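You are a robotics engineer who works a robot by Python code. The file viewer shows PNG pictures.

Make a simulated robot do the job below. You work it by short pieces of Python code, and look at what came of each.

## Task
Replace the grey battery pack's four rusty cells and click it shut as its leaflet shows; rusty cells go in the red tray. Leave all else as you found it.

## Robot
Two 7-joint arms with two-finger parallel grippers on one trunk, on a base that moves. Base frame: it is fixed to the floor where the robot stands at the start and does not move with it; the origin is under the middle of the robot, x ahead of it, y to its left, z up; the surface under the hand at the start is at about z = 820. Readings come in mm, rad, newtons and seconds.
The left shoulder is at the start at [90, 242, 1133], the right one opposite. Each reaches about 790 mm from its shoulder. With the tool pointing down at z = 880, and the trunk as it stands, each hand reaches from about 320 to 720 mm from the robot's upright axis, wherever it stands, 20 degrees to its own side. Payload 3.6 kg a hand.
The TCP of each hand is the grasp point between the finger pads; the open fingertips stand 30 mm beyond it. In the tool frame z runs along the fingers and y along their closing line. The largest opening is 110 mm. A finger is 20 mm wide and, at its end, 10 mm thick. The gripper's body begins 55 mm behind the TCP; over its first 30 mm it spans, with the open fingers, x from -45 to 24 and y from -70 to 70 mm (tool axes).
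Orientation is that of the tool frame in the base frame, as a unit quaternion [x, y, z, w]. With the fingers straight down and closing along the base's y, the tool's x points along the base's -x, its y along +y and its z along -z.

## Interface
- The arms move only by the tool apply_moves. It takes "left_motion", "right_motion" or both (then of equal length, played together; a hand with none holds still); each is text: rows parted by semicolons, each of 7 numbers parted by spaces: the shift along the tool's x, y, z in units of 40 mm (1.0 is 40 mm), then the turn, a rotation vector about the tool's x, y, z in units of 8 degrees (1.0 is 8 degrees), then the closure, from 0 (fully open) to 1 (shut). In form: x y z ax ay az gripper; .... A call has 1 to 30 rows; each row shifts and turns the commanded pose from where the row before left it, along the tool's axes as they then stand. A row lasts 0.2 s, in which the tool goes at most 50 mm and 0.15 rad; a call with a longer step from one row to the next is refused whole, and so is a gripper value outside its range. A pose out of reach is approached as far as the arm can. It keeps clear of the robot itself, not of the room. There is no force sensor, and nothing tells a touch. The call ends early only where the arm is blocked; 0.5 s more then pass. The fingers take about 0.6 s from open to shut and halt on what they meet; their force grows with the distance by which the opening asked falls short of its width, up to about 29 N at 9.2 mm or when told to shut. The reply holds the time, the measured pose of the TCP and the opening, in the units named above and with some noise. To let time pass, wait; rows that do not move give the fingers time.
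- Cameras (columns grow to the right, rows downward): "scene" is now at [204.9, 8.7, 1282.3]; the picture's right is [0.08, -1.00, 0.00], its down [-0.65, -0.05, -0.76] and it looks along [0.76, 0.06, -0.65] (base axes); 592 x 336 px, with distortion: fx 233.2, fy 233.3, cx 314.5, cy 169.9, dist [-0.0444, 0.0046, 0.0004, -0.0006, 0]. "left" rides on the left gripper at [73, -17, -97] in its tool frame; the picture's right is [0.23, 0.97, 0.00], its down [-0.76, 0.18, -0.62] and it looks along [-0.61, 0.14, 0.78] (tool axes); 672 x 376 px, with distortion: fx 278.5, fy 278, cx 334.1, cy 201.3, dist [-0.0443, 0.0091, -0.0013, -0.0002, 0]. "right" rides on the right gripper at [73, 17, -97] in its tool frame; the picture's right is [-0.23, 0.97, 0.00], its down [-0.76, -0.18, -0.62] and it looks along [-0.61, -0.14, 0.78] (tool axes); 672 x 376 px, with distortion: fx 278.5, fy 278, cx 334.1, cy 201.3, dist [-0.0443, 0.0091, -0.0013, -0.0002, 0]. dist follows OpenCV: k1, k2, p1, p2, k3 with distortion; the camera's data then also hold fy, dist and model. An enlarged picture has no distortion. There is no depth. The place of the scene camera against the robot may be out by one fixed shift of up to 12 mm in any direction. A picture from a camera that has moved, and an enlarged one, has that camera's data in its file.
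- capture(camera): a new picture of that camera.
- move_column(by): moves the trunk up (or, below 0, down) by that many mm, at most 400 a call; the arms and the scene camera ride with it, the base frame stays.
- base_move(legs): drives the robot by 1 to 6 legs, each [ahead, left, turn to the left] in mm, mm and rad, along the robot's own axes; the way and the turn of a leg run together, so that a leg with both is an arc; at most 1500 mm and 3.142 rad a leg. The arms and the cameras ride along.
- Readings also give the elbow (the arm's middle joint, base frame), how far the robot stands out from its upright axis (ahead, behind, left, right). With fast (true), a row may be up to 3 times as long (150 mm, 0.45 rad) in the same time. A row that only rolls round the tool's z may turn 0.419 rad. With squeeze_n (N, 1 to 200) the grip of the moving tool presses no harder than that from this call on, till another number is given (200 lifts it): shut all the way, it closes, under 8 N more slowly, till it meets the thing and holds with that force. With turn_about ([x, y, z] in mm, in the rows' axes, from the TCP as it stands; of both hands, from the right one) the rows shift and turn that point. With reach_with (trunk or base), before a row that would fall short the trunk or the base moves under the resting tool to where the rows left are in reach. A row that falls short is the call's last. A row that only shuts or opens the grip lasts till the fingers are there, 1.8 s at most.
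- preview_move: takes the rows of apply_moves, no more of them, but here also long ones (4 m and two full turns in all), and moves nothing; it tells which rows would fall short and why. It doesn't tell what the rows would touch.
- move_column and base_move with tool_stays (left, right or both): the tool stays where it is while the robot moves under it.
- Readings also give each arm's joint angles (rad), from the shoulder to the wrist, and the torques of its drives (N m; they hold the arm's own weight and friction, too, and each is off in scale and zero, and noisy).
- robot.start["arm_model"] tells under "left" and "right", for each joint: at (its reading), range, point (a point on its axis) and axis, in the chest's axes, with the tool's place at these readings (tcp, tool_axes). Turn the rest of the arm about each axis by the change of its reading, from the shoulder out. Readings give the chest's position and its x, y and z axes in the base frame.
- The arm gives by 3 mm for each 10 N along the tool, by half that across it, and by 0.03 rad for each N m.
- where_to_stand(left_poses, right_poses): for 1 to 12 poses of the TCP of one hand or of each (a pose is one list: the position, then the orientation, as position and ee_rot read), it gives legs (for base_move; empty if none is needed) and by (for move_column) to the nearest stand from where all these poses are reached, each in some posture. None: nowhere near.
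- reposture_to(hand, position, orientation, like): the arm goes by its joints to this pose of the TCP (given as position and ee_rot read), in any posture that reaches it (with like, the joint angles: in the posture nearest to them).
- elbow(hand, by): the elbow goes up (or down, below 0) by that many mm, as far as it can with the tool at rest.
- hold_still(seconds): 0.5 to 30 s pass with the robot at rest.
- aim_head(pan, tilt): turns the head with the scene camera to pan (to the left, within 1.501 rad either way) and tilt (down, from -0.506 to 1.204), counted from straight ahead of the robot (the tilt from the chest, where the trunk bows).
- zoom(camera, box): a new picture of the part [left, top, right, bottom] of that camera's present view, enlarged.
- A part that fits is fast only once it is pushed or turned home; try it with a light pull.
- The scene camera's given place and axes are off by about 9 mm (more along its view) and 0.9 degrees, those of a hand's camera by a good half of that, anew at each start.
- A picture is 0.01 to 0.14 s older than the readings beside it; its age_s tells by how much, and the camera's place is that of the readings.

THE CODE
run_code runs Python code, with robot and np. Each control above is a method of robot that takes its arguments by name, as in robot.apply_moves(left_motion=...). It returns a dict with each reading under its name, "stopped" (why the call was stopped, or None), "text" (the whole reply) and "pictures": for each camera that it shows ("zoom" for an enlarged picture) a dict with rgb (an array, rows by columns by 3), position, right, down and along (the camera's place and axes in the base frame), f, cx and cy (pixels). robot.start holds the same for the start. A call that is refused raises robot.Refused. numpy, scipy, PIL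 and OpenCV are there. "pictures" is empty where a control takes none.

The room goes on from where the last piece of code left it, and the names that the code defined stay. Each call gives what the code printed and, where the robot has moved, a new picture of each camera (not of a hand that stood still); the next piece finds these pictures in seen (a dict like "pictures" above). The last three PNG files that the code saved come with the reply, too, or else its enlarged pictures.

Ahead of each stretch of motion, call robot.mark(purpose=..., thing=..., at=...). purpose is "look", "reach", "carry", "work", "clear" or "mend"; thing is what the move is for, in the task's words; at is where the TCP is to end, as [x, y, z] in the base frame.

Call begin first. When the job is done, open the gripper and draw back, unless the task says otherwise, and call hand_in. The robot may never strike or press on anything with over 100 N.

Request:
begin()

```text
The code runs in /workdir/runs/start0.
time_s: 0.0
left_position: [490.4, 250.7, 1014.6]
left_ee_rot: [0.0, 1.0, 0.0, 0.0]
left_gripper_width: 110.1
left_joint angles: [1.803, 0.895, -1.388, 1.859, 2.433, -2.204, 1.754]
left_joint torques: [12.72, 0.42, 8.25, 0.18, 0.06, 0.02, -0.11]
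left_elbow: [307.6, 468.2, 1146.3]
right_position: [439.3, -180.6, 1016.0]
right_ee_rot: [0.0, 1.0, 0.0, 0.0]
right_gripper_width: 110.2
right_joint angles: [2.135, 0.789, -1.763, 2.053, -1.89, 1.836, -2.489]
right_joint torques: [14.72, -2.47, 7.0, 0.18, -0.04, 0.1, -0.02]
right_elbow: [316.1, -446.0, 1213.8]
trunk travel left (down, up): [-250.0, 513.0]
robot x, y, heading: [0.4, -1.2, 0.001]
stands out: [545.0, 320.0, 537.0, 510.0]
chest position: [71.1, 0.2, 1137.0]
chest axes: [[0.9805, 0.0, -0.1965], [0.0, 1.0, 0.0], [0.1965, 0.0, 0.9805]]
head pan, tilt: [0.084, 0.705]
at 0 s; pictures: scene, right, left
```

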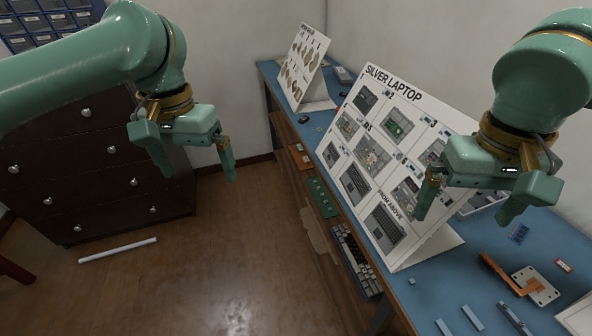

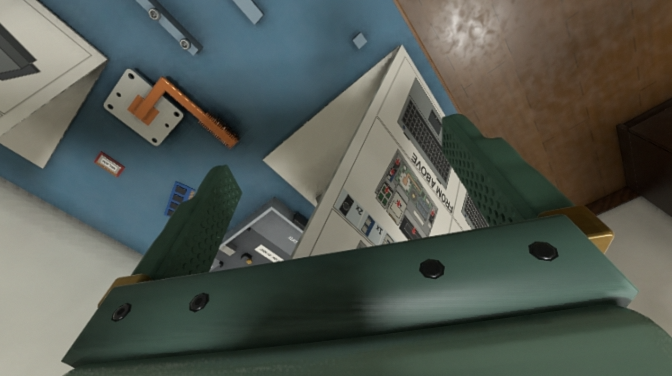

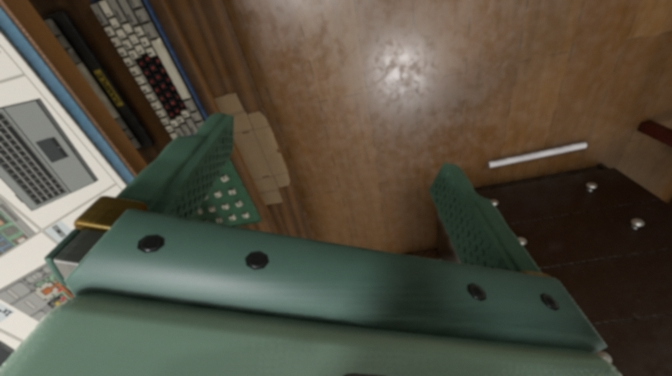

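```python
import json
print(robot.start.keys())
print(robot.start['text'])
print(robot.start['arm_model'])
from PIL import Image
robot.mark(purpose="look", thing="grey battery pack", at=[439,-181,1016])
r=robot.aim_head(pan=-1.0, tilt=0.65)
print(r['text'])
print(r.keys())
```

```text
dict_keys(['stopped', 'text', 'time_s', 'left_position', 'left_ee_rot', 'left_gripper_width', 'left_joint angles', 'left_joint torques', 'left_elbow', 'right_position', 'right_ee_rot', 'right_gripper_width', 'right_joint angles', 'right_joint torques', 'right_elbow', 'trunk travel left (down, up)', 'robot x, y, heading', 'stands out', 'chest position', 'chest axes', 'head pan, tilt', 'pictures', 'arm_model'])
time_s: 0.0
left_position: [490.4, 250.7, 1014.6]
left_ee_rot: [0.0, 1.0, 0.0, 0.0]
left_gripper_width: 110.1
left_joint angles: [1.803, 0.895, -1.388, 1.859, 2.433, -2.204, 1.754]
left_joint torques: [12.72, 0.42, 8.25, 0.18, 0.06, 0.02, -0.11]
left_elbow: [307.6, 468.2, 1146.3]
right_position: [439.3, -180.6, 1016.0]
right_ee_rot: [0.0, 1.0, 0.0, 0.0]
right_gripper_width: 110.2
right_joint angles: [2.135, 0.789, -1.763, 2.053, -1.89, 1.836, -2.489]
right_joint torques: [14.72, -2.47, 7.0, 0.18, -0.04, 0.1, -0.02]
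right_elbow: [316.1, -446.0, 1213.8]
trunk travel left (down, up): [-250.0, 513.0]
robot x, y, heading: [0.4, -1.2, 0.001]
stands out: [545.0, 320.0, 537.0, 510.0]
chest position: [71.1, 0.2, 1137.0]
chest axes: [[0.9805, 0.0, -0.1965], [0.0, 1.0, 0.0], [0.1965, 0.0, 0.9805]]
head pan, tilt: [0.084, 0.705]
{'left': {'at': [1.80345, 0.89535, -1.38771, 1.85808, 2.43281, -2.20505, 1.75318], 'range': [[-1.15192, 2.96706], [-0.40143, 2.56563], [-2.56563, 2.56563], [0.03491, 2.51327], [-2.86234, 2.86234], [-2.86234, 2.86234], [-3.00197, 3.00197]], 'point': [[19.3, 173.6, 0.2], [19.3, 241.7, 0.2], [76.2, 314.7, 13.7], [229.6, 467.3, 55.6], [298.8, 409.3, 90.2], [397.4, 250.5, 148.7], [408.2, 250.5, 94.8]], 'axis': [[0.0, -1.0, 0.0], [-0.2312, 0.0, 0.9729], [-0.6082, -0.7805, -0.1446], [0.3656, -0.1138, -0.9238], [-0.5033, 0.8107, -0.2991], [-0.9334, 0.1567, 0.3229], [-0.1967, 0.0001, 0.9805]], 'slides': [False, False, False, False, False, False, False], 'tcp': [434.7, 250.5, -37.6], 'tool_axes': [[-0.9805, -0.0006, -0.1967], [-0.0006, 1.0, -0.0002], [0.1967, -0.0001, -0.9805]]}, 'right': {'at': [2.13471, 0.78871, -1.76331, 2.05268, -1.88967, 1.83574, -2.48919], 'range': [[-1.15192, 2.96706], [-0.40143, 2.56563], [-2.56563, 2.56563], [0.03491, 2.51327], [-2.86234, 2.86234], [-2.86234, 2.86234], [-3.00197, 3.00197]], 'point': [[19.3, -173.7, 0.2], [19.3, -241.7, 0.2], [75.0, -308.2, 35.4], [225.2, -442.9, 123.9], [280.9, -365.1, 137.6], [346.7, -180.7, 140.0], [357.5, -180.7, 86.1]], 'axis': [[0.0, -1.0, 0.0], [0.535, 0.0, -0.8449], [0.5954, -0.7095, 0.377], [-0.4104, 0.1348, 0.9019], [0.3361, 0.9417, 0.0122], [-0.4175, 0.6878, -0.5938], [0.1963, -0.0002, -0.9806]], 'slides': [False, False, False, False, False, False, False], 'tcp': [384.0, -180.7, -46.3], 'tool_axes': [[-0.9806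, -0.0002, -0.1963], [-0.0002, 1.0, -0.0003], [0.1963, -0.0002, -0.9806]]}}
time_s: 1.7
left_position: [490.7, 250.6, 1014.7]
left_ee_rot: [0.0, 1.0, 0.0, 0.0]
left_gripper_width: 110.1
left_joint angles: [1.805, 0.894, -1.388, 1.857, 2.433, -2.206, 1.752]
left_joint torques: [12.96, 0.16, 8.15, 0.2, 0.05, 0.01, -0.11]
left_elbow: [306.8, 467.3, 1144.8]
right_position: [439.6, -180.6, 1016.2]
right_ee_rot: [0.0, 1.0, 0.0, -0.001]
right_gripper_width: 110.2
right_joint angles: [2.135, 0.789, -1.763, 2.051, -1.888, 1.836, -2.491]
right_joint torques: [14.55, -2.23, 7.03, 0.16, -0.04, 0.12, -0.03]
right_elbow: [316.1, -446.0, 1213.8]
trunk travel left (down, up): [-250.0, 513.0]
robot x, y, heading: [0.4, -1.2, 0.001]
stands out: [546.0, 320.0, 537.0, 509.0]
chest position: [71.1, 0.2, 1137.0]
chest axes: [[0.9805, 0.0, -0.1965], [0.0, 1.0, 0.0], [0.1965, 0.0, 0.9805]]
head pan, tilt: [-1.0, 0.649]
dict_keys(['stopped', 'text', 'time_s', 'left_position', 'left_ee_rot', 'left_gripper_width', 'left_joint angles', 'left_joint torques', 'left_elbow', 'right_position', 'right_ee_rot', 'right_gripper_width', 'right_joint angles', 'right_joint torques', 'right_elbow', 'trunk travel left (down, up)', 'robot x, y, heading', 'stands out', 'chest position', 'chest axes', 'head pan, tilt', 'pictures'])
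at 2 s; pictures: scene
```

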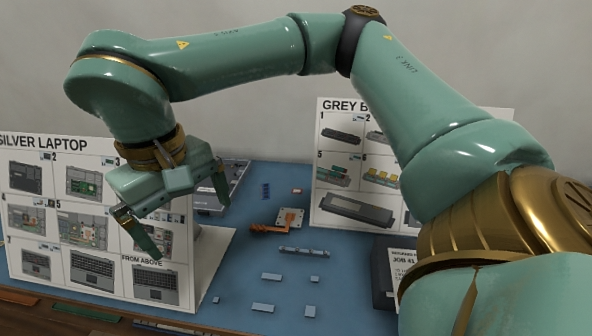

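```python
print(seen['scene'].keys())
s0=robot.start['pictures']
s1=seen['scene']
def save(p,name,scale=1):
    im=Image.fromarray(np.asarray(p['rgb']).astype(np.uint8))
    if scale!=1: im=im.resize((int(im.width*scale),int(im.height*scale)),Image.LANCZOS)
    im.save(name)
for k in s1:
    if k!='rgb': print(k,s1[k])
r=robot.aim_head(pan=-1.5, tilt=0.75)
```

```text
dict_keys(['position', 'right', 'down', 'along', 'f', 'cx', 'cy', 'fy', 'dist', 'model', 'age_s', 'rgb'])
position [ 159.2  -89.6 1288.2]
right [-8.417e-01 -5.399e-01  5.000e-04]
down [-0.3272  0.5093 -0.796 ]
along [ 0.4295 -0.6702 -0.6053]
f 233.2
cx 314.5
cy 169.9
fy 233.3
dist [-0.0444  0.0046  0.0004 -0.0006  0.    ]
model radial
age_s 0.025
at 3 s; pictures: scene
```

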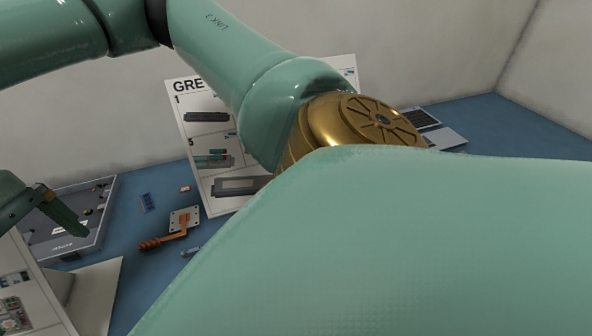

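```python
import cv2
from scipy.spatial.transform import Rotation as R
s2=seen['scene']
def Kd(p):
    f=p['f']; fy=p.get('fy',f) or f
    K=np.array([[f,0,p['cx']],[0,fy,p['cy']],[0,0,1.]])
    d=p.get('dist',None)
    d=np.zeros(5) if d is None else np.array(d,float)
    return K,d
def Rc(p): return np.array([p['right'],p['down'],p['along']],float)
def ray(p,u,v):
    K,d=Kd(p)
    n=cv2.undistortPoints(np.array([[[u,v]]],float),K,d)[0,0]
    w=Rc(p).T@np.array([n[0],n[1],1.])
    return np.array(p['position'],float),w/np.linalg.norm(w)
def hit(p,u,v,z):
    o,w=ray(p,u,v); return o+w*(z-o[2])/w[2]
def proj(p,X):
    K,d=Kd(p)
    X=np.atleast_2d(np.array(X,float))
    c=(Rc(p)@(X-np.array(p['position'],float)).T).T
    uv,_=cv2.projectPoints(c,np.zeros(3),np.zeros(3),K,d)
    return uv[:,0,:].squeeze()
def tri(obs):
    A=np.zeros((3,3));b=np.zeros(3);rs=[]
    for p,u,v in obs:
        o,w=ray(p,u,v);M=np.eye(3)-np.outer(w,w);A+=M;b+=M@o;rs.append((o,M))
    X=np.linalg.solve(A,b)
    return X,[round(float(np.linalg.norm(M@(X-o))),1) for o,M in rs]
np.set_printoptions(precision=1,suppress=True,linewidth=150)
p=s0['scene']
for uv in [(418,333),(390,290),(345,215),(300,138),(256,63),(392,272),(465,242)]:
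    print(uv,hit(p,*uv,820))
print('right')
p=s0['right']
for uv in [(395,0),(440,95),(402,45),(264,160),(107,60),(45,167)]:
    print(uv,hit(p,*uv,820))
print('s1')
for uv in [(0,285),(250,333),(310,227),(400,235),(380,310),(290,163),(250,160)]:
    print(uv,hit(s1,*uv,820))
print('s2')
for uv in [(495,92),(590,145),(208,217),(440,135)]:
    print(uv,hit(s2,*uv,820))
save(s0['scene'],'a.png',2);save(s1,'b.png',2)
```

```text
(418, 333) [ 332.6 -158.   820. ]
(390, 290) [ 402.4 -120.6  820. ]
(345, 215) [578.6 -36.2 820. ]
(300, 138) [918.8 121.8 820. ]
(256, 63) [1824.1  542.7  820. ]
(392, 272) [ 439.  -130.1  820. ]
(465, 242) [ 521.4 -309.4  820. ]
right
(395, 0) [ 386.8 -113.5  820. ]
(440, 95) [478.8 -76.1 820. ]
(402, 45) [ 423.4 -110.7  820. ]
(264, 160) [ 510.2 -282.9  820. ]
(107, 60) [ 368.7 -391.7  820. ]
(45, 167) [ 454.4 -559.8  820. ]
s1
(0, 285) [833.4  88.  820. ]
(250, 333) [ 331.9 -150.5  820. ]
(310, 227) [ 372.9 -402.4  820. ]
(400, 235) [ 173.7 -499.9  820. ]
(380, 310) [ 154.  -309.6  820. ]
(290, 163) [ 583.8 -595.4  820. ]
(250, 160) [ 713.8 -533.7  820. ]
s2
(495, 92) [ -672.7 -1193.1   820. ]
(590, 145) [-811.  -788.3  820. ]
(208, 217) [ 385. -409.  820.]
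(440, 135) [-282.2 -801.4  820. ]
at 3 s; pictures: a.png, b.png
```

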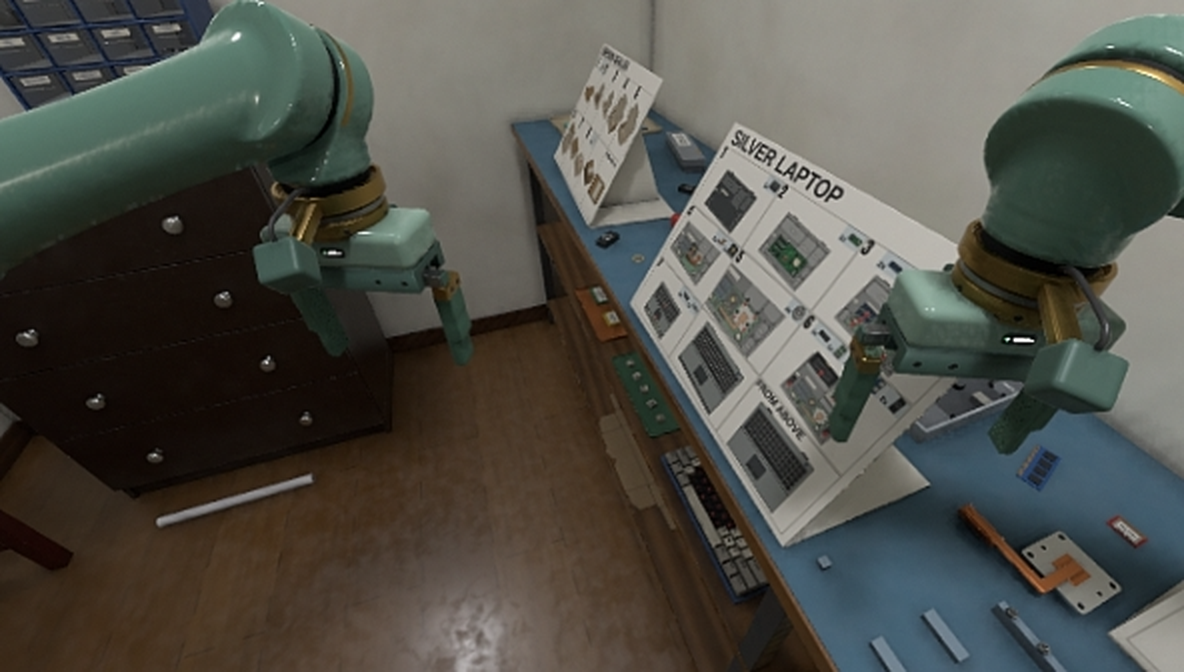

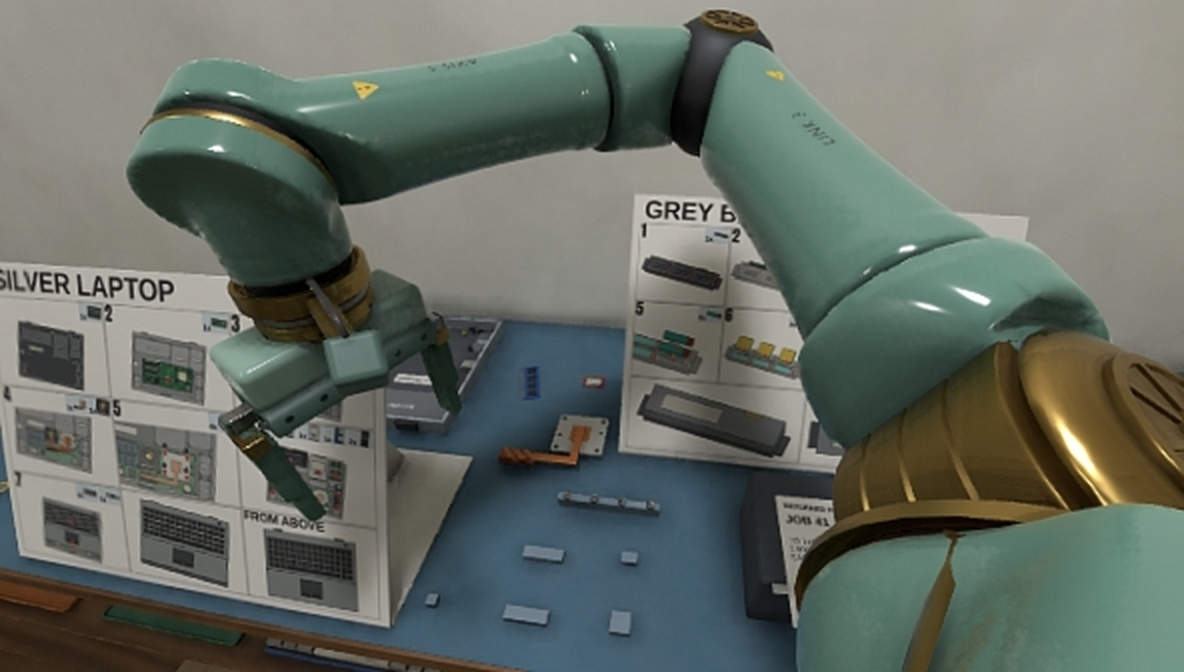

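```python
def zoom(cam,box,name=None):
    r=robot.zoom(camera=cam,box=[int(b) for b in box]); p=r['pictures']['zoom']
    if name: save(p,name)
    return p
z=zoom('scene',[380,70,592,190],'a.png')
print(z['rgb'].shape,{k:z[k] for k in z if k!='rgb'})
robot.mark(purpose="look", thing="grey battery pack", at=[439,-181,1016])
r=robot.aim_head(pan=0.2, tilt=0.55)
s3=robot.capture(camera='scene')['pictures']['scene']
z=zoom('scene',[280,50,450,190],'b.png')
```

```text
(335, 592, 3) {'position': array([ 108.8, -100.8, 1277.8]), 'right': array([-1. , -0.1,  0. ]), 'down': array([-0. ,  0.7, -0.7]), 'along': array([ 0.1, -0.7, -0.7]), 'f': 594.2, 'cx': -167.6, 'cy': 276.9, 'age_s': 0.02}
at 5 s; pictures: scene, a.png, b.png
```

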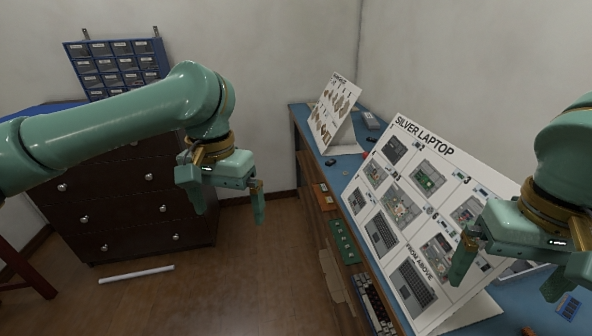

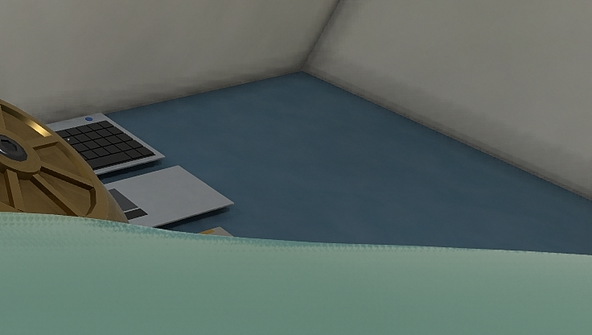

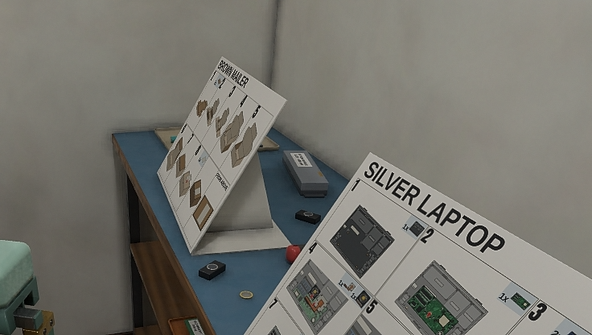

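```python
z=zoom('scene',[345,95,395,135],'a.png')
z=zoom('scene',[300,125,400,185],'b.png')
r=robot.aim_head(pan=1.5, tilt=0.55)
s4=robot.capture(camera='scene')['pictures']['scene']
for uv in [(215,247),(92,266),(52,298),(100,281),(174,267),(297,192),(225,202)]:
    print(uv,hit(s3,*uv,0))
for uv in [(287,103),(361,100),(370,120),(365,155)]:
    print(uv,hit(s3,*uv,820))
```

```text
(215, 247) [1142.8  920.3    0. ]
(92, 266) [ 820.4 1633.5    0. ]
(52, 298) [ 590.2 1657.1    0. ]
(100, 281) [ 746.2 1477.8    0. ]
(174, 267) [ 938.7 1092.7    0. ]
(297, 192) [1875.9  525.1    0. ]
(225, 202) [1608.  1105.8    0. ]
(287, 103) [1875.8  569.5  820. ]
(361, 100) [2075.4   29.6  820. ]
(370, 120) [1616.9  -38.2  820. ]
(365, 155) [1145.7  -15.4  820. ]
at 7 s; pictures: scene, a.png, b.png
```

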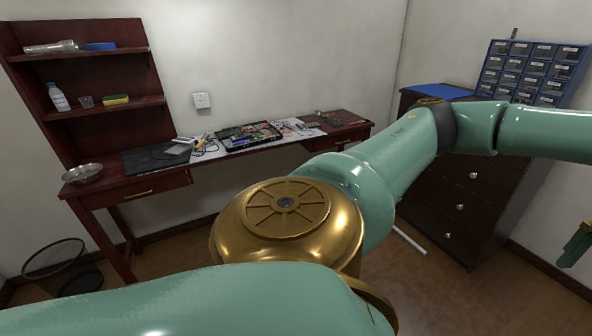

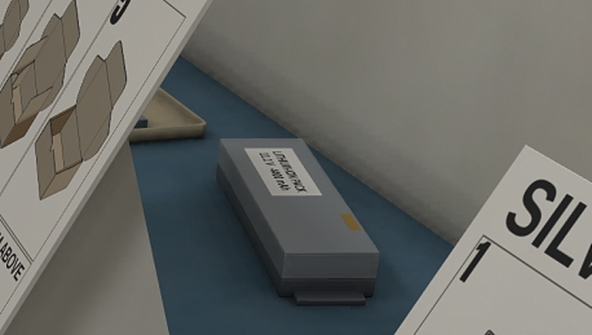

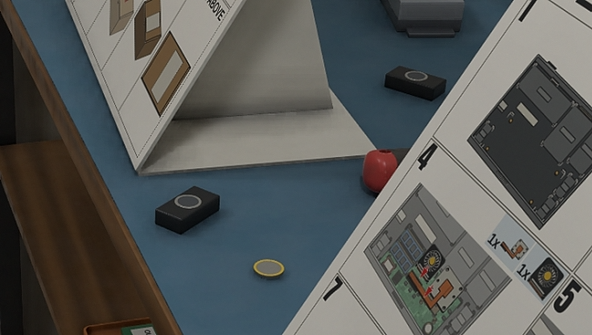

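```python
def wrap(a): return (a+np.pi)%(2*np.pi)-np.pi
def leg(frm,to):
    # constant-twist leg from pose frm to pose to
    th=wrap(to[2]-frm[2]); c,s=np.cos(frm[2]),np.sin(frm[2])
    d=np.array([[c,s],[-s,c]])@(np.array(to[:2],float)-np.array(frm[:2],float))
    if abs(th)<1e-4: return [float(d[0]),float(d[1]),0.0]
    V=np.array([[np.sin(th),-(1-np.cos(th))],[1-np.cos(th),np.sin(th)]])/th
    v=np.linalg.solve(V,d); return [float(v[0]),float(v[1]),float(th)]
H=-1.12
E=np.array([-np.sin(H),np.cos(H),0]);N=np.array([np.cos(H),np.sin(H),0]);Z=np.array([0,0,1.])
def W(n,e,z=0): return n*N+e*E+z*Z
def B(X): X=np.array(X,float); return np.array([X@N,X@E,X[2]])
p0=r['robot x, y, heading']
p1=[-130,170,0.0]; t=W(-350,0); p2=[t[0],t[1],H]
legs=[leg(p0,p1),leg(p1,p2)];print(legs)
robot.mark(purpose="look", thing="leaflet of the grey battery pack", at=list(W(90,-180,1016)))
r=robot.base_move(legs=legs)
print(r['text'])
r=robot.aim_head(pan=0.0, tilt=0.5)
```

```text
[[-130.31438913333182, 171.2651857333341, -0.0009999999999998899], [-101.30704420674692, 116.95364765842284, -1.12]]
time_s: 12.1
left_position: [277.3, -28.2, 1014.5]
left_ee_rot: [0.546, 0.838, -0.001, 0.0]
left_gripper_width: 110.1
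left_joint angles: [1.805, 0.894, -1.388, 1.857, 2.433, -2.206, 1.752]
left_joint torques: [12.41, 0.52, 8.17, 0.38, 0.02, 0.03, -0.13]
left_elbow: [401.1, 225.9, 1150.4]
right_position: [-139.0, -156.1, 1016.1]
right_ee_rot: [0.546, 0.838, 0.001, -0.001]
right_gripper_width: 110.2
right_joint angles: [2.135, 0.789, -1.763, 2.051, -1.888, 1.836, -2.491]
right_joint torques: [14.99, -2.64, 6.96, 0.11, -0.06, 0.08, 0.0]
right_elbow: [-424.4, -152.7, 1214.7]
trunk travel left (down, up): [-250.0, 513.0]
robot x, y, heading: [-150.4, 318.7, -1.156]
stands out: [546.0, 317.0, 537.0, 510.0]
chest position: [-121.2, 254.3, 1136.0]
chest axes: [[0.3964, -0.8969, -0.1962], [0.9147, 0.4042, 0.0001], [0.0793, -0.1795, 0.9806]]
head pan, tilt: [1.497, 0.548]
at 14 s; pictures: scene, right, left
```

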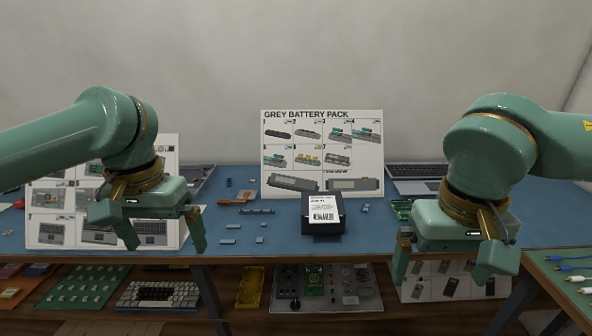

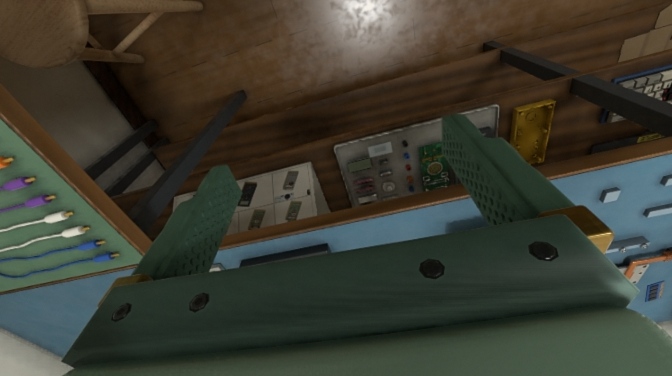

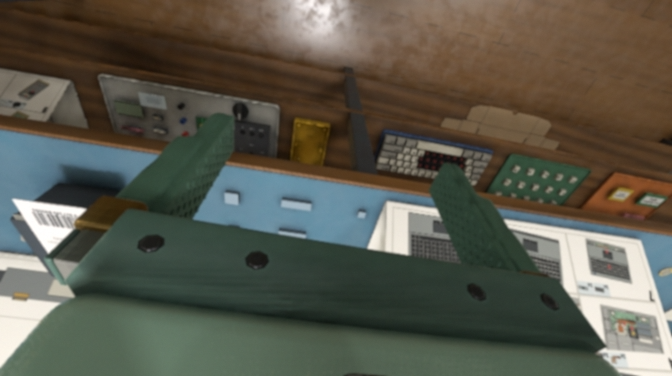

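```python
s5=seen['scene']; sr5=seen['right']; sl5=seen['left']
z=zoom('scene',[240,105,405,202],'a.png')
z=zoom('scene',[258,115,326,170],'b.png')
z=zoom('scene',[318,115,386,170],'c.png')
print(z['rgb'].shape)
```

```text
(335, 592, 3)
at 14 s; pictures: a.png, b.png, c.png
```

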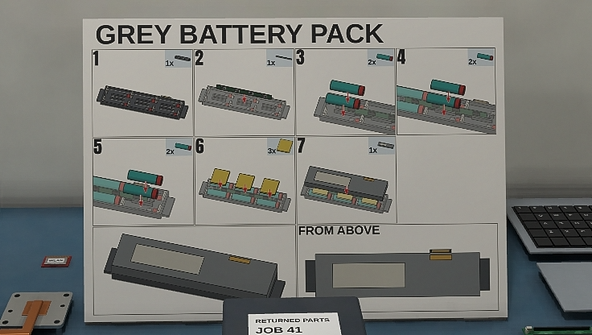

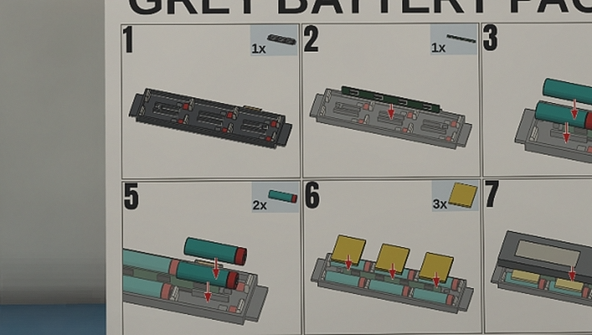

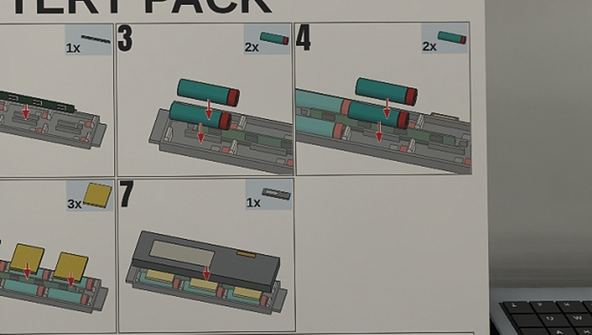

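```python
def zs(cam,box,name,scale=2):
    p=zoom(cam,box); save(p,name,scale); return p
zs('scene',[262,117,324,145],'a.png')
zs('scene',[262,142,324,170],'b.png')
zs('scene',[321,117,383,145],'c.png');
```

```text
at 14 s; pictures: a.png, b.png, c.png
```

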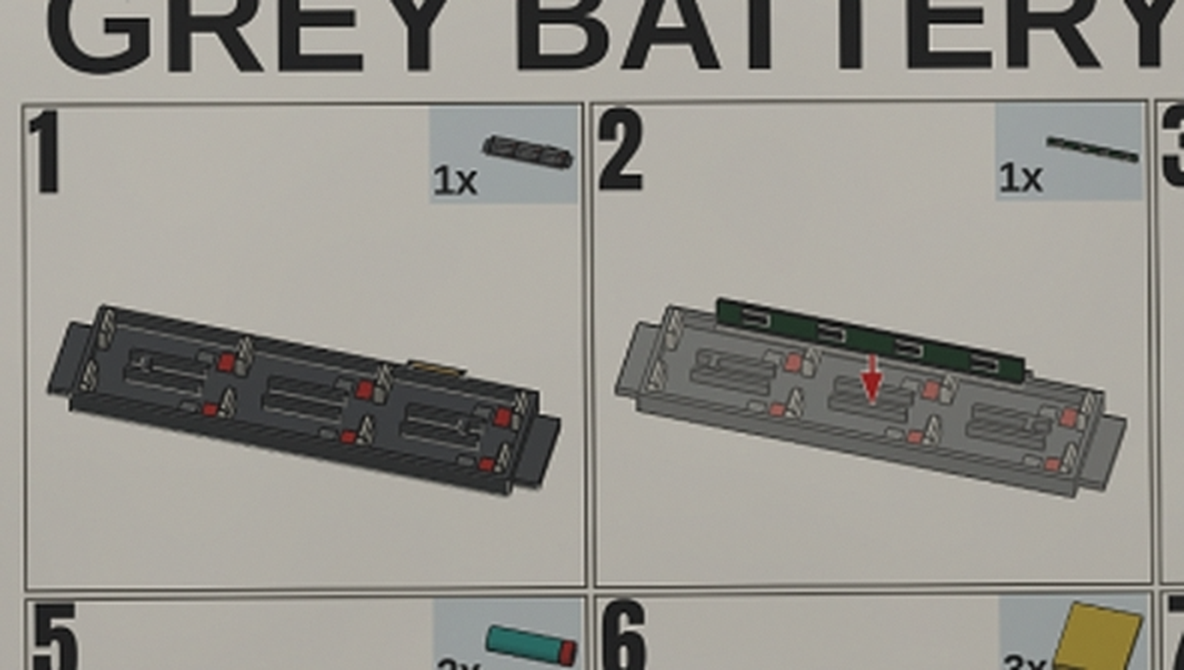

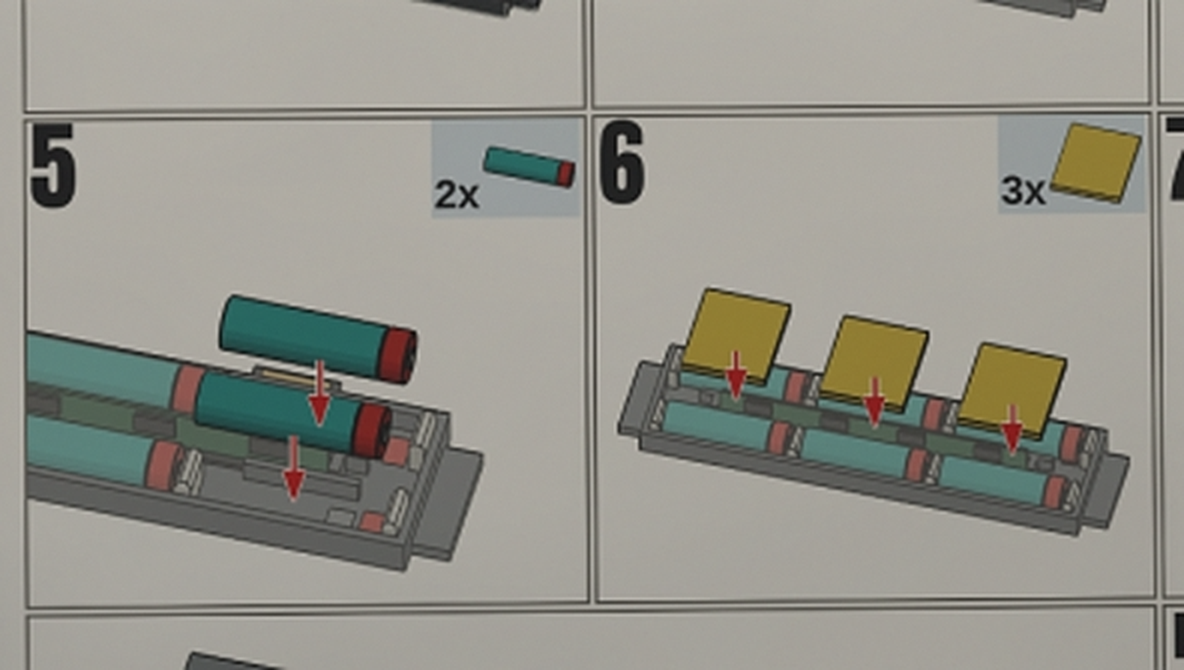

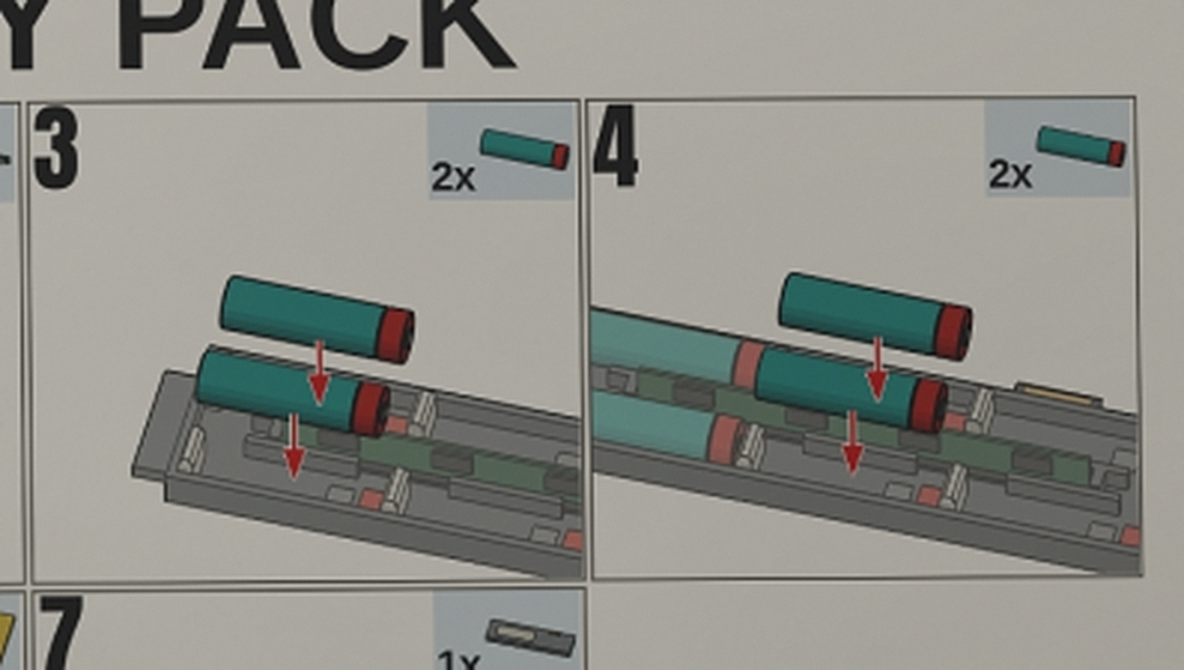

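```python
zs('scene',[320,142,385,198],'a.png')
zs('scene',[190,160,350,255],'b.png')
zs('scene',[370,150,592,280],'c.png');
```

```text
at 14 s; pictures: a.png, b.png, c.png
```

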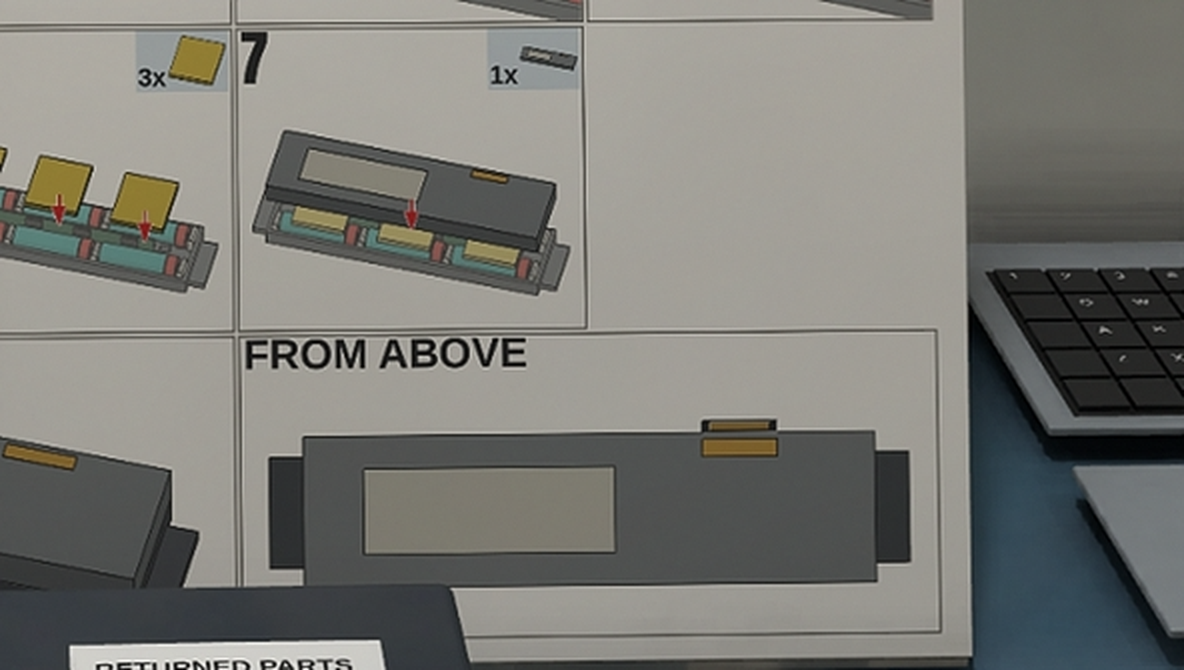

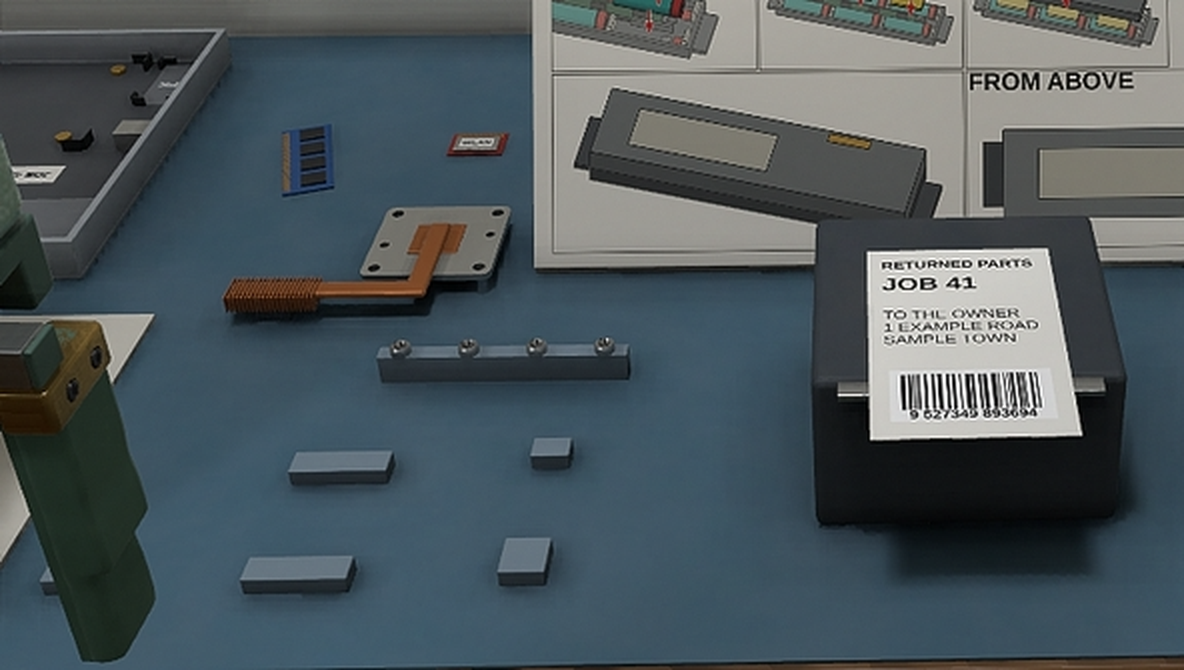

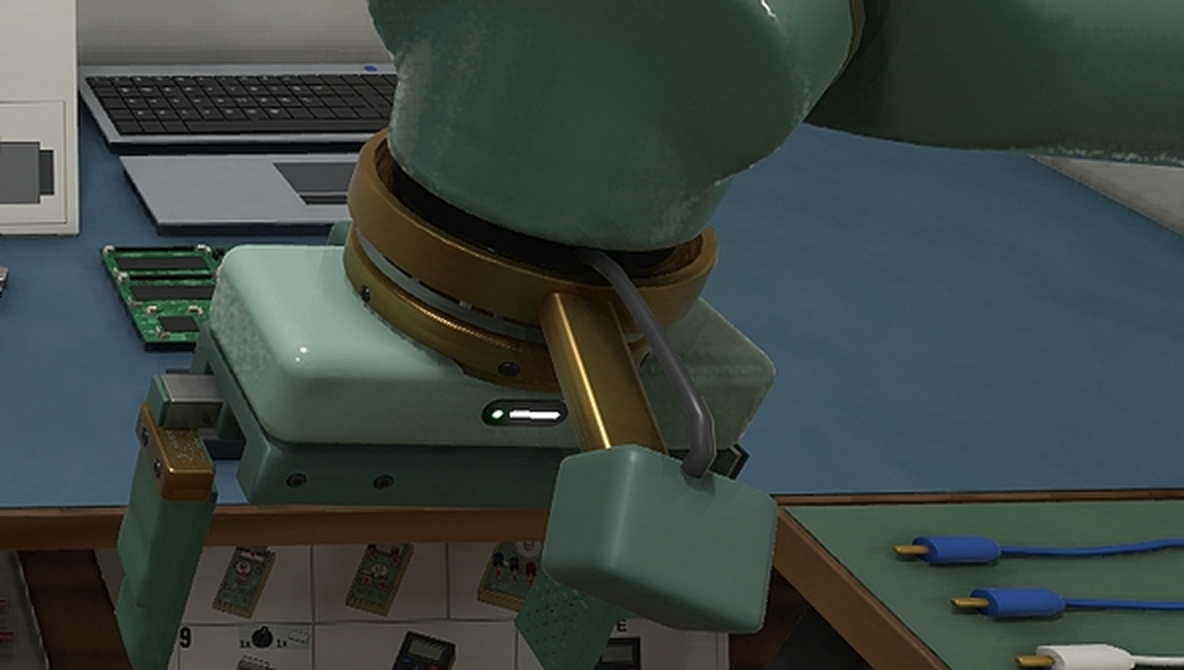

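```python
robot.mark(purpose="look", thing="grey battery pack and red tray", at=[277,-28,1015])
r=robot.aim_head(pan=0.9, tilt=0.5)
s6=robot.capture(camera='scene')['pictures']['scene']
save(s6,'a.png',2)
for uv in [(0,257),(200,255),(520,250)]: print(B(hit(s5,*uv,820)))
for uv in [(260,197),(384,197),(24,250),(181,250),(215,165),(440,163)]: print(B(hit(s5,*uv,820)))
```

```text
[287.7 830.7 820. ]
[293.  282.8 820. ]
[ 274.7 -578.5  820. ]
[552.4 169.  820. ]
[ 537.3 -275.3  820. ]
[312.4 788.  820. ]
[310.9 341.3 820. ]
[809.6 417.4 820. ]
[ 795.9 -618.3  820. ]
at 16 s; pictures: scene, a.png
```

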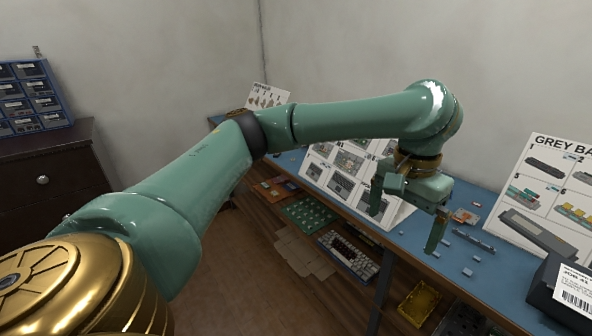

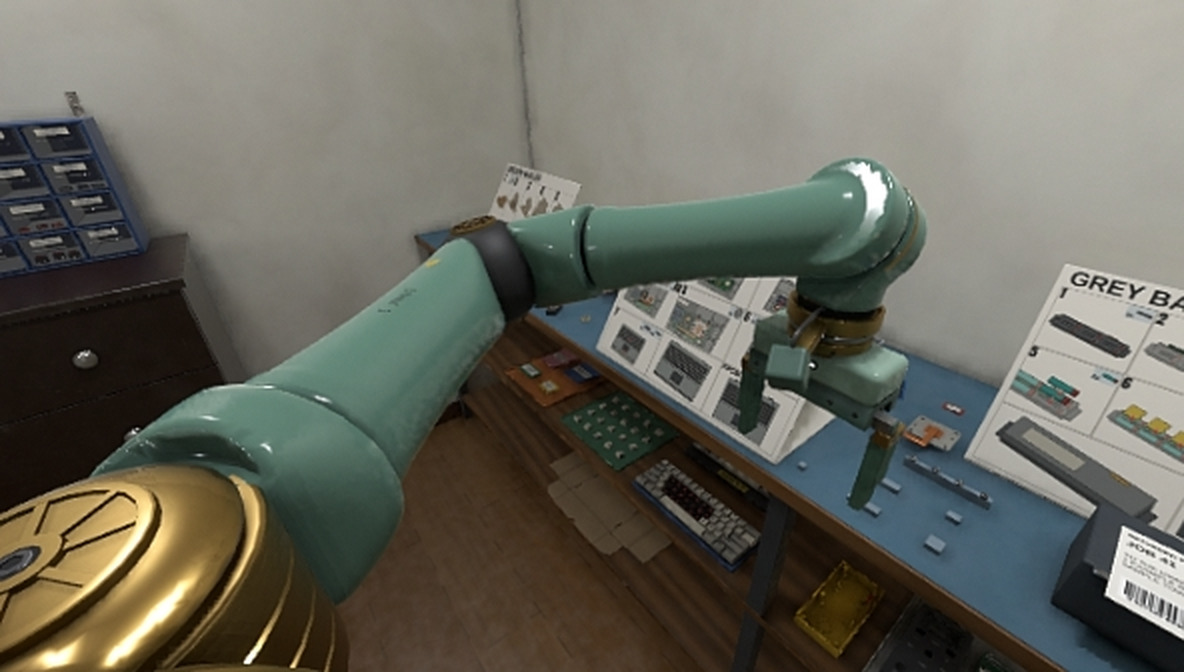

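```python
def T(obs):
    X,e=tri(obs); return B(X),e
print('grey TL',T([(s5,260,110),(s1,317,97),(s6,533,132)]))
print('grey BL',T([(s5,260,197),(s1,310,227),(s6,483,229)]))
print('mailer TL',T([(s6,254,82),(s3,335,70)]))
print('mailer TR',T([(s6,290,92),(s3,361,89)]))
print('laptop BR',T([(s6,390,231),(s0['scene'],392,272),(s5,181,250),(s1,195,313)]))
print('bench far corner',T([(s6,208,118),(s3,287,103)]))
print('chest top corner',T([(s6,93,117),(s3,176,99)]))
print('chest floor', B(hit(s3,215,247,0)),B(hit(s3,92,266,0)))
print(B([*r['robot x, y, heading'][:2],0]))
save(s3,'a.png',2)
```

```text
grey TL (array([ 629.9,  149.9, 1111.7]), [0.4, 7.1, 7.4])
grey BL (array([491. , 151.2, 860. ]), [3.8, 4.5, 8.0])
mailer TL (array([ 505.8, 1453.8, 1106.1]), [5.0, 5.0])
mailer TR (array([ 448.2,  992.9, 1111.4]), [1.4, 1.4])
laptop BR (array([290.5, 324.6, 849.2]), [8.2, 5.0, 5.1, 6.1])
bench far corner (array([ 282.4, 1766.5,  860.4]), [6.3, 6.3])
chest top corner (array([-277.9, 1380.3, 1042.1]), [11.0, 11.0])
chest floor [-330.5 1429.6    0. ] [-1112.9  1450.2     0. ]
[-352.3    3.4    0. ]
at 16 s; pictures: a.png
```

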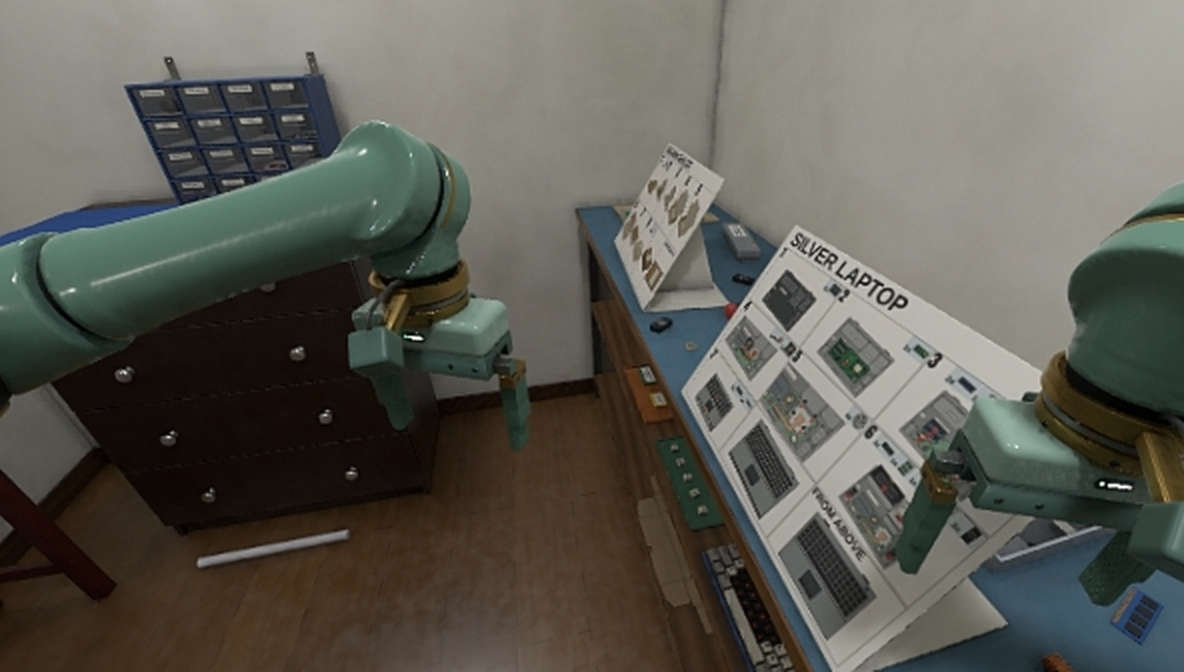

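```python
robot.mark(purpose="reach", thing="grey battery pack", at=list(W(290,1100,1290)))
r=robot.move_column(by=280)
print(r['text'])
p0=r['robot x, y, heading']; t=W(-180,880)
r=robot.base_move(legs=[leg(p0,[t[0],t[1],H])])
print(r['text'])
r=robot.aim_head(pan=0.15, tilt=0.7)
```

```text
time_s: 19.8
left_position: [278.1, -28.3, 1293.7]
left_ee_rot: [0.546, 0.838, -0.003, -0.001]
left_gripper_width: 110.1
left_joint angles: [1.808, 0.763, -1.686, 1.56, 2.37, -1.958, 1.431]
left_joint torques: [15.36, -0.5, 8.71, -0.14, 0.04, 0.08, -0.08]
left_elbow: [358.0, 251.2, 1465.0]
right_position: [-137.8, -155.3, 1293.7]
right_ee_rot: [0.546, 0.838, -0.001, 0.001]
right_gripper_width: 110.2
right_joint angles: [1.96, 0.682, -1.848, 1.789, -1.854, 1.778, -2.639]
right_joint torques: [16.41, -2.47, 7.16, -0.09, 0.04, 0.2, -0.06]
right_elbow: [-419.0, -100.6, 1506.1]
trunk travel left (down, up): [-530.0, 233.0]
robot x, y, heading: [-150.4, 318.6, -1.155]
stands out: [543.0, 316.0, 506.0, 487.0]
chest position: [-147.0, 311.7, 1418.6]
chest axes: [[0.4046, -0.9143, -0.0194], [0.9145, 0.4046, -0.0001], [0.008, -0.0177, 0.9998]]
head pan, tilt: [0.899, 0.499]
time_s: 25.4
left_position: [1156.8, 237.8, 1293.9]
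left_ee_rot: [0.52, 0.854, 0.001, -0.001]
left_gripper_width: 110.1
left_joint angles: [1.813, 0.757, -1.689, 1.555, 2.377, -1.967, 1.436]
left_joint torques: [14.75, -0.78, 8.27, -0.19, 0.08, 0.02, -0.13]
left_elbow: [1216.0, 518.9, 1470.1]
right_position: [750.4, 84.6, 1295.0]
right_ee_rot: [0.52, 0.854, 0.001, 0.001]
right_gripper_width: 110.2
right_joint angles: [1.963, 0.682, -1.847, 1.789, -1.854, 1.78, -2.641]
right_joint torques: [16.52, -2.02, 7.28, -0.15, -0.07, 0.16, -0.03]
right_elbow: [462.3, 123.6, 1503.8]
trunk travel left (down, up): [-531.0, 232.0]
robot x, y, heading: [704.5, 559.0, -1.095]
stands out: [544.0, 325.0, 505.0, 487.0]
chest position: [712.3, 552.1, 1418.4]
chest axes: [[0.4591, -0.8882, -0.0196], [0.8883, 0.4592, -0.0006], [0.0095, -0.0172, 0.9998]]
head pan, tilt: [0.899, 0.499]
at 27 s; pictures: scene, right, left
```

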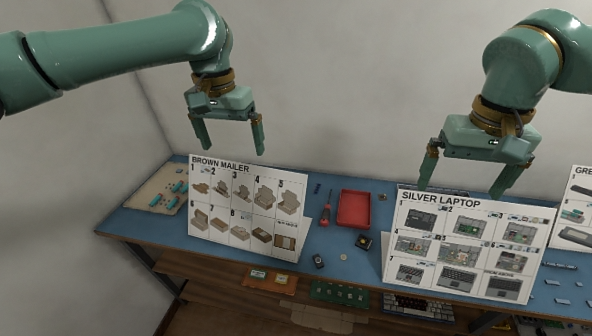

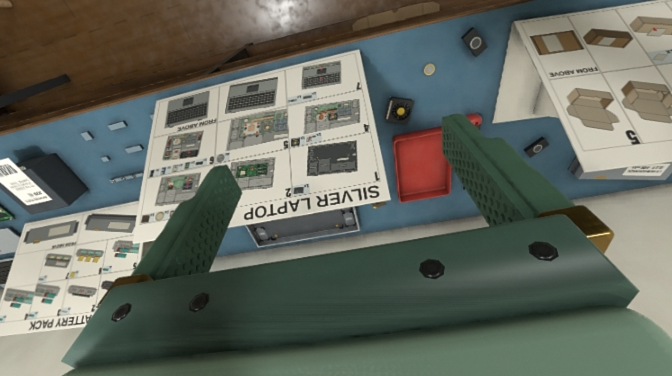

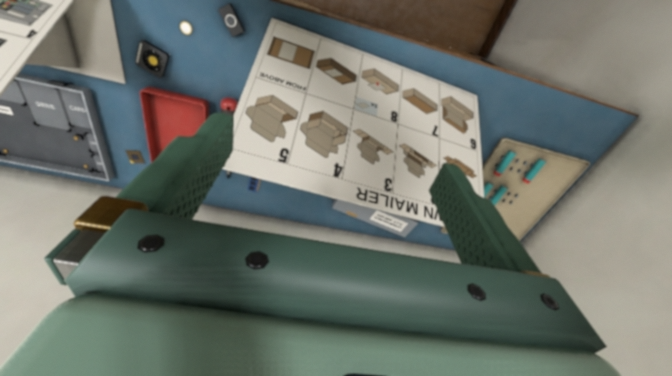

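```python
s7=seen['scene']; sr7=seen['right']; sl7=seen['left']
z7a=zs('scene',[110,150,210,225],'a.png')
z7b=zs('scene',[295,170,405,280],'b.png')
z7c=zs('left',[300,120,620,270],'c.png')
```

```text
at 27 s; pictures: a.png, b.png, c.png
```

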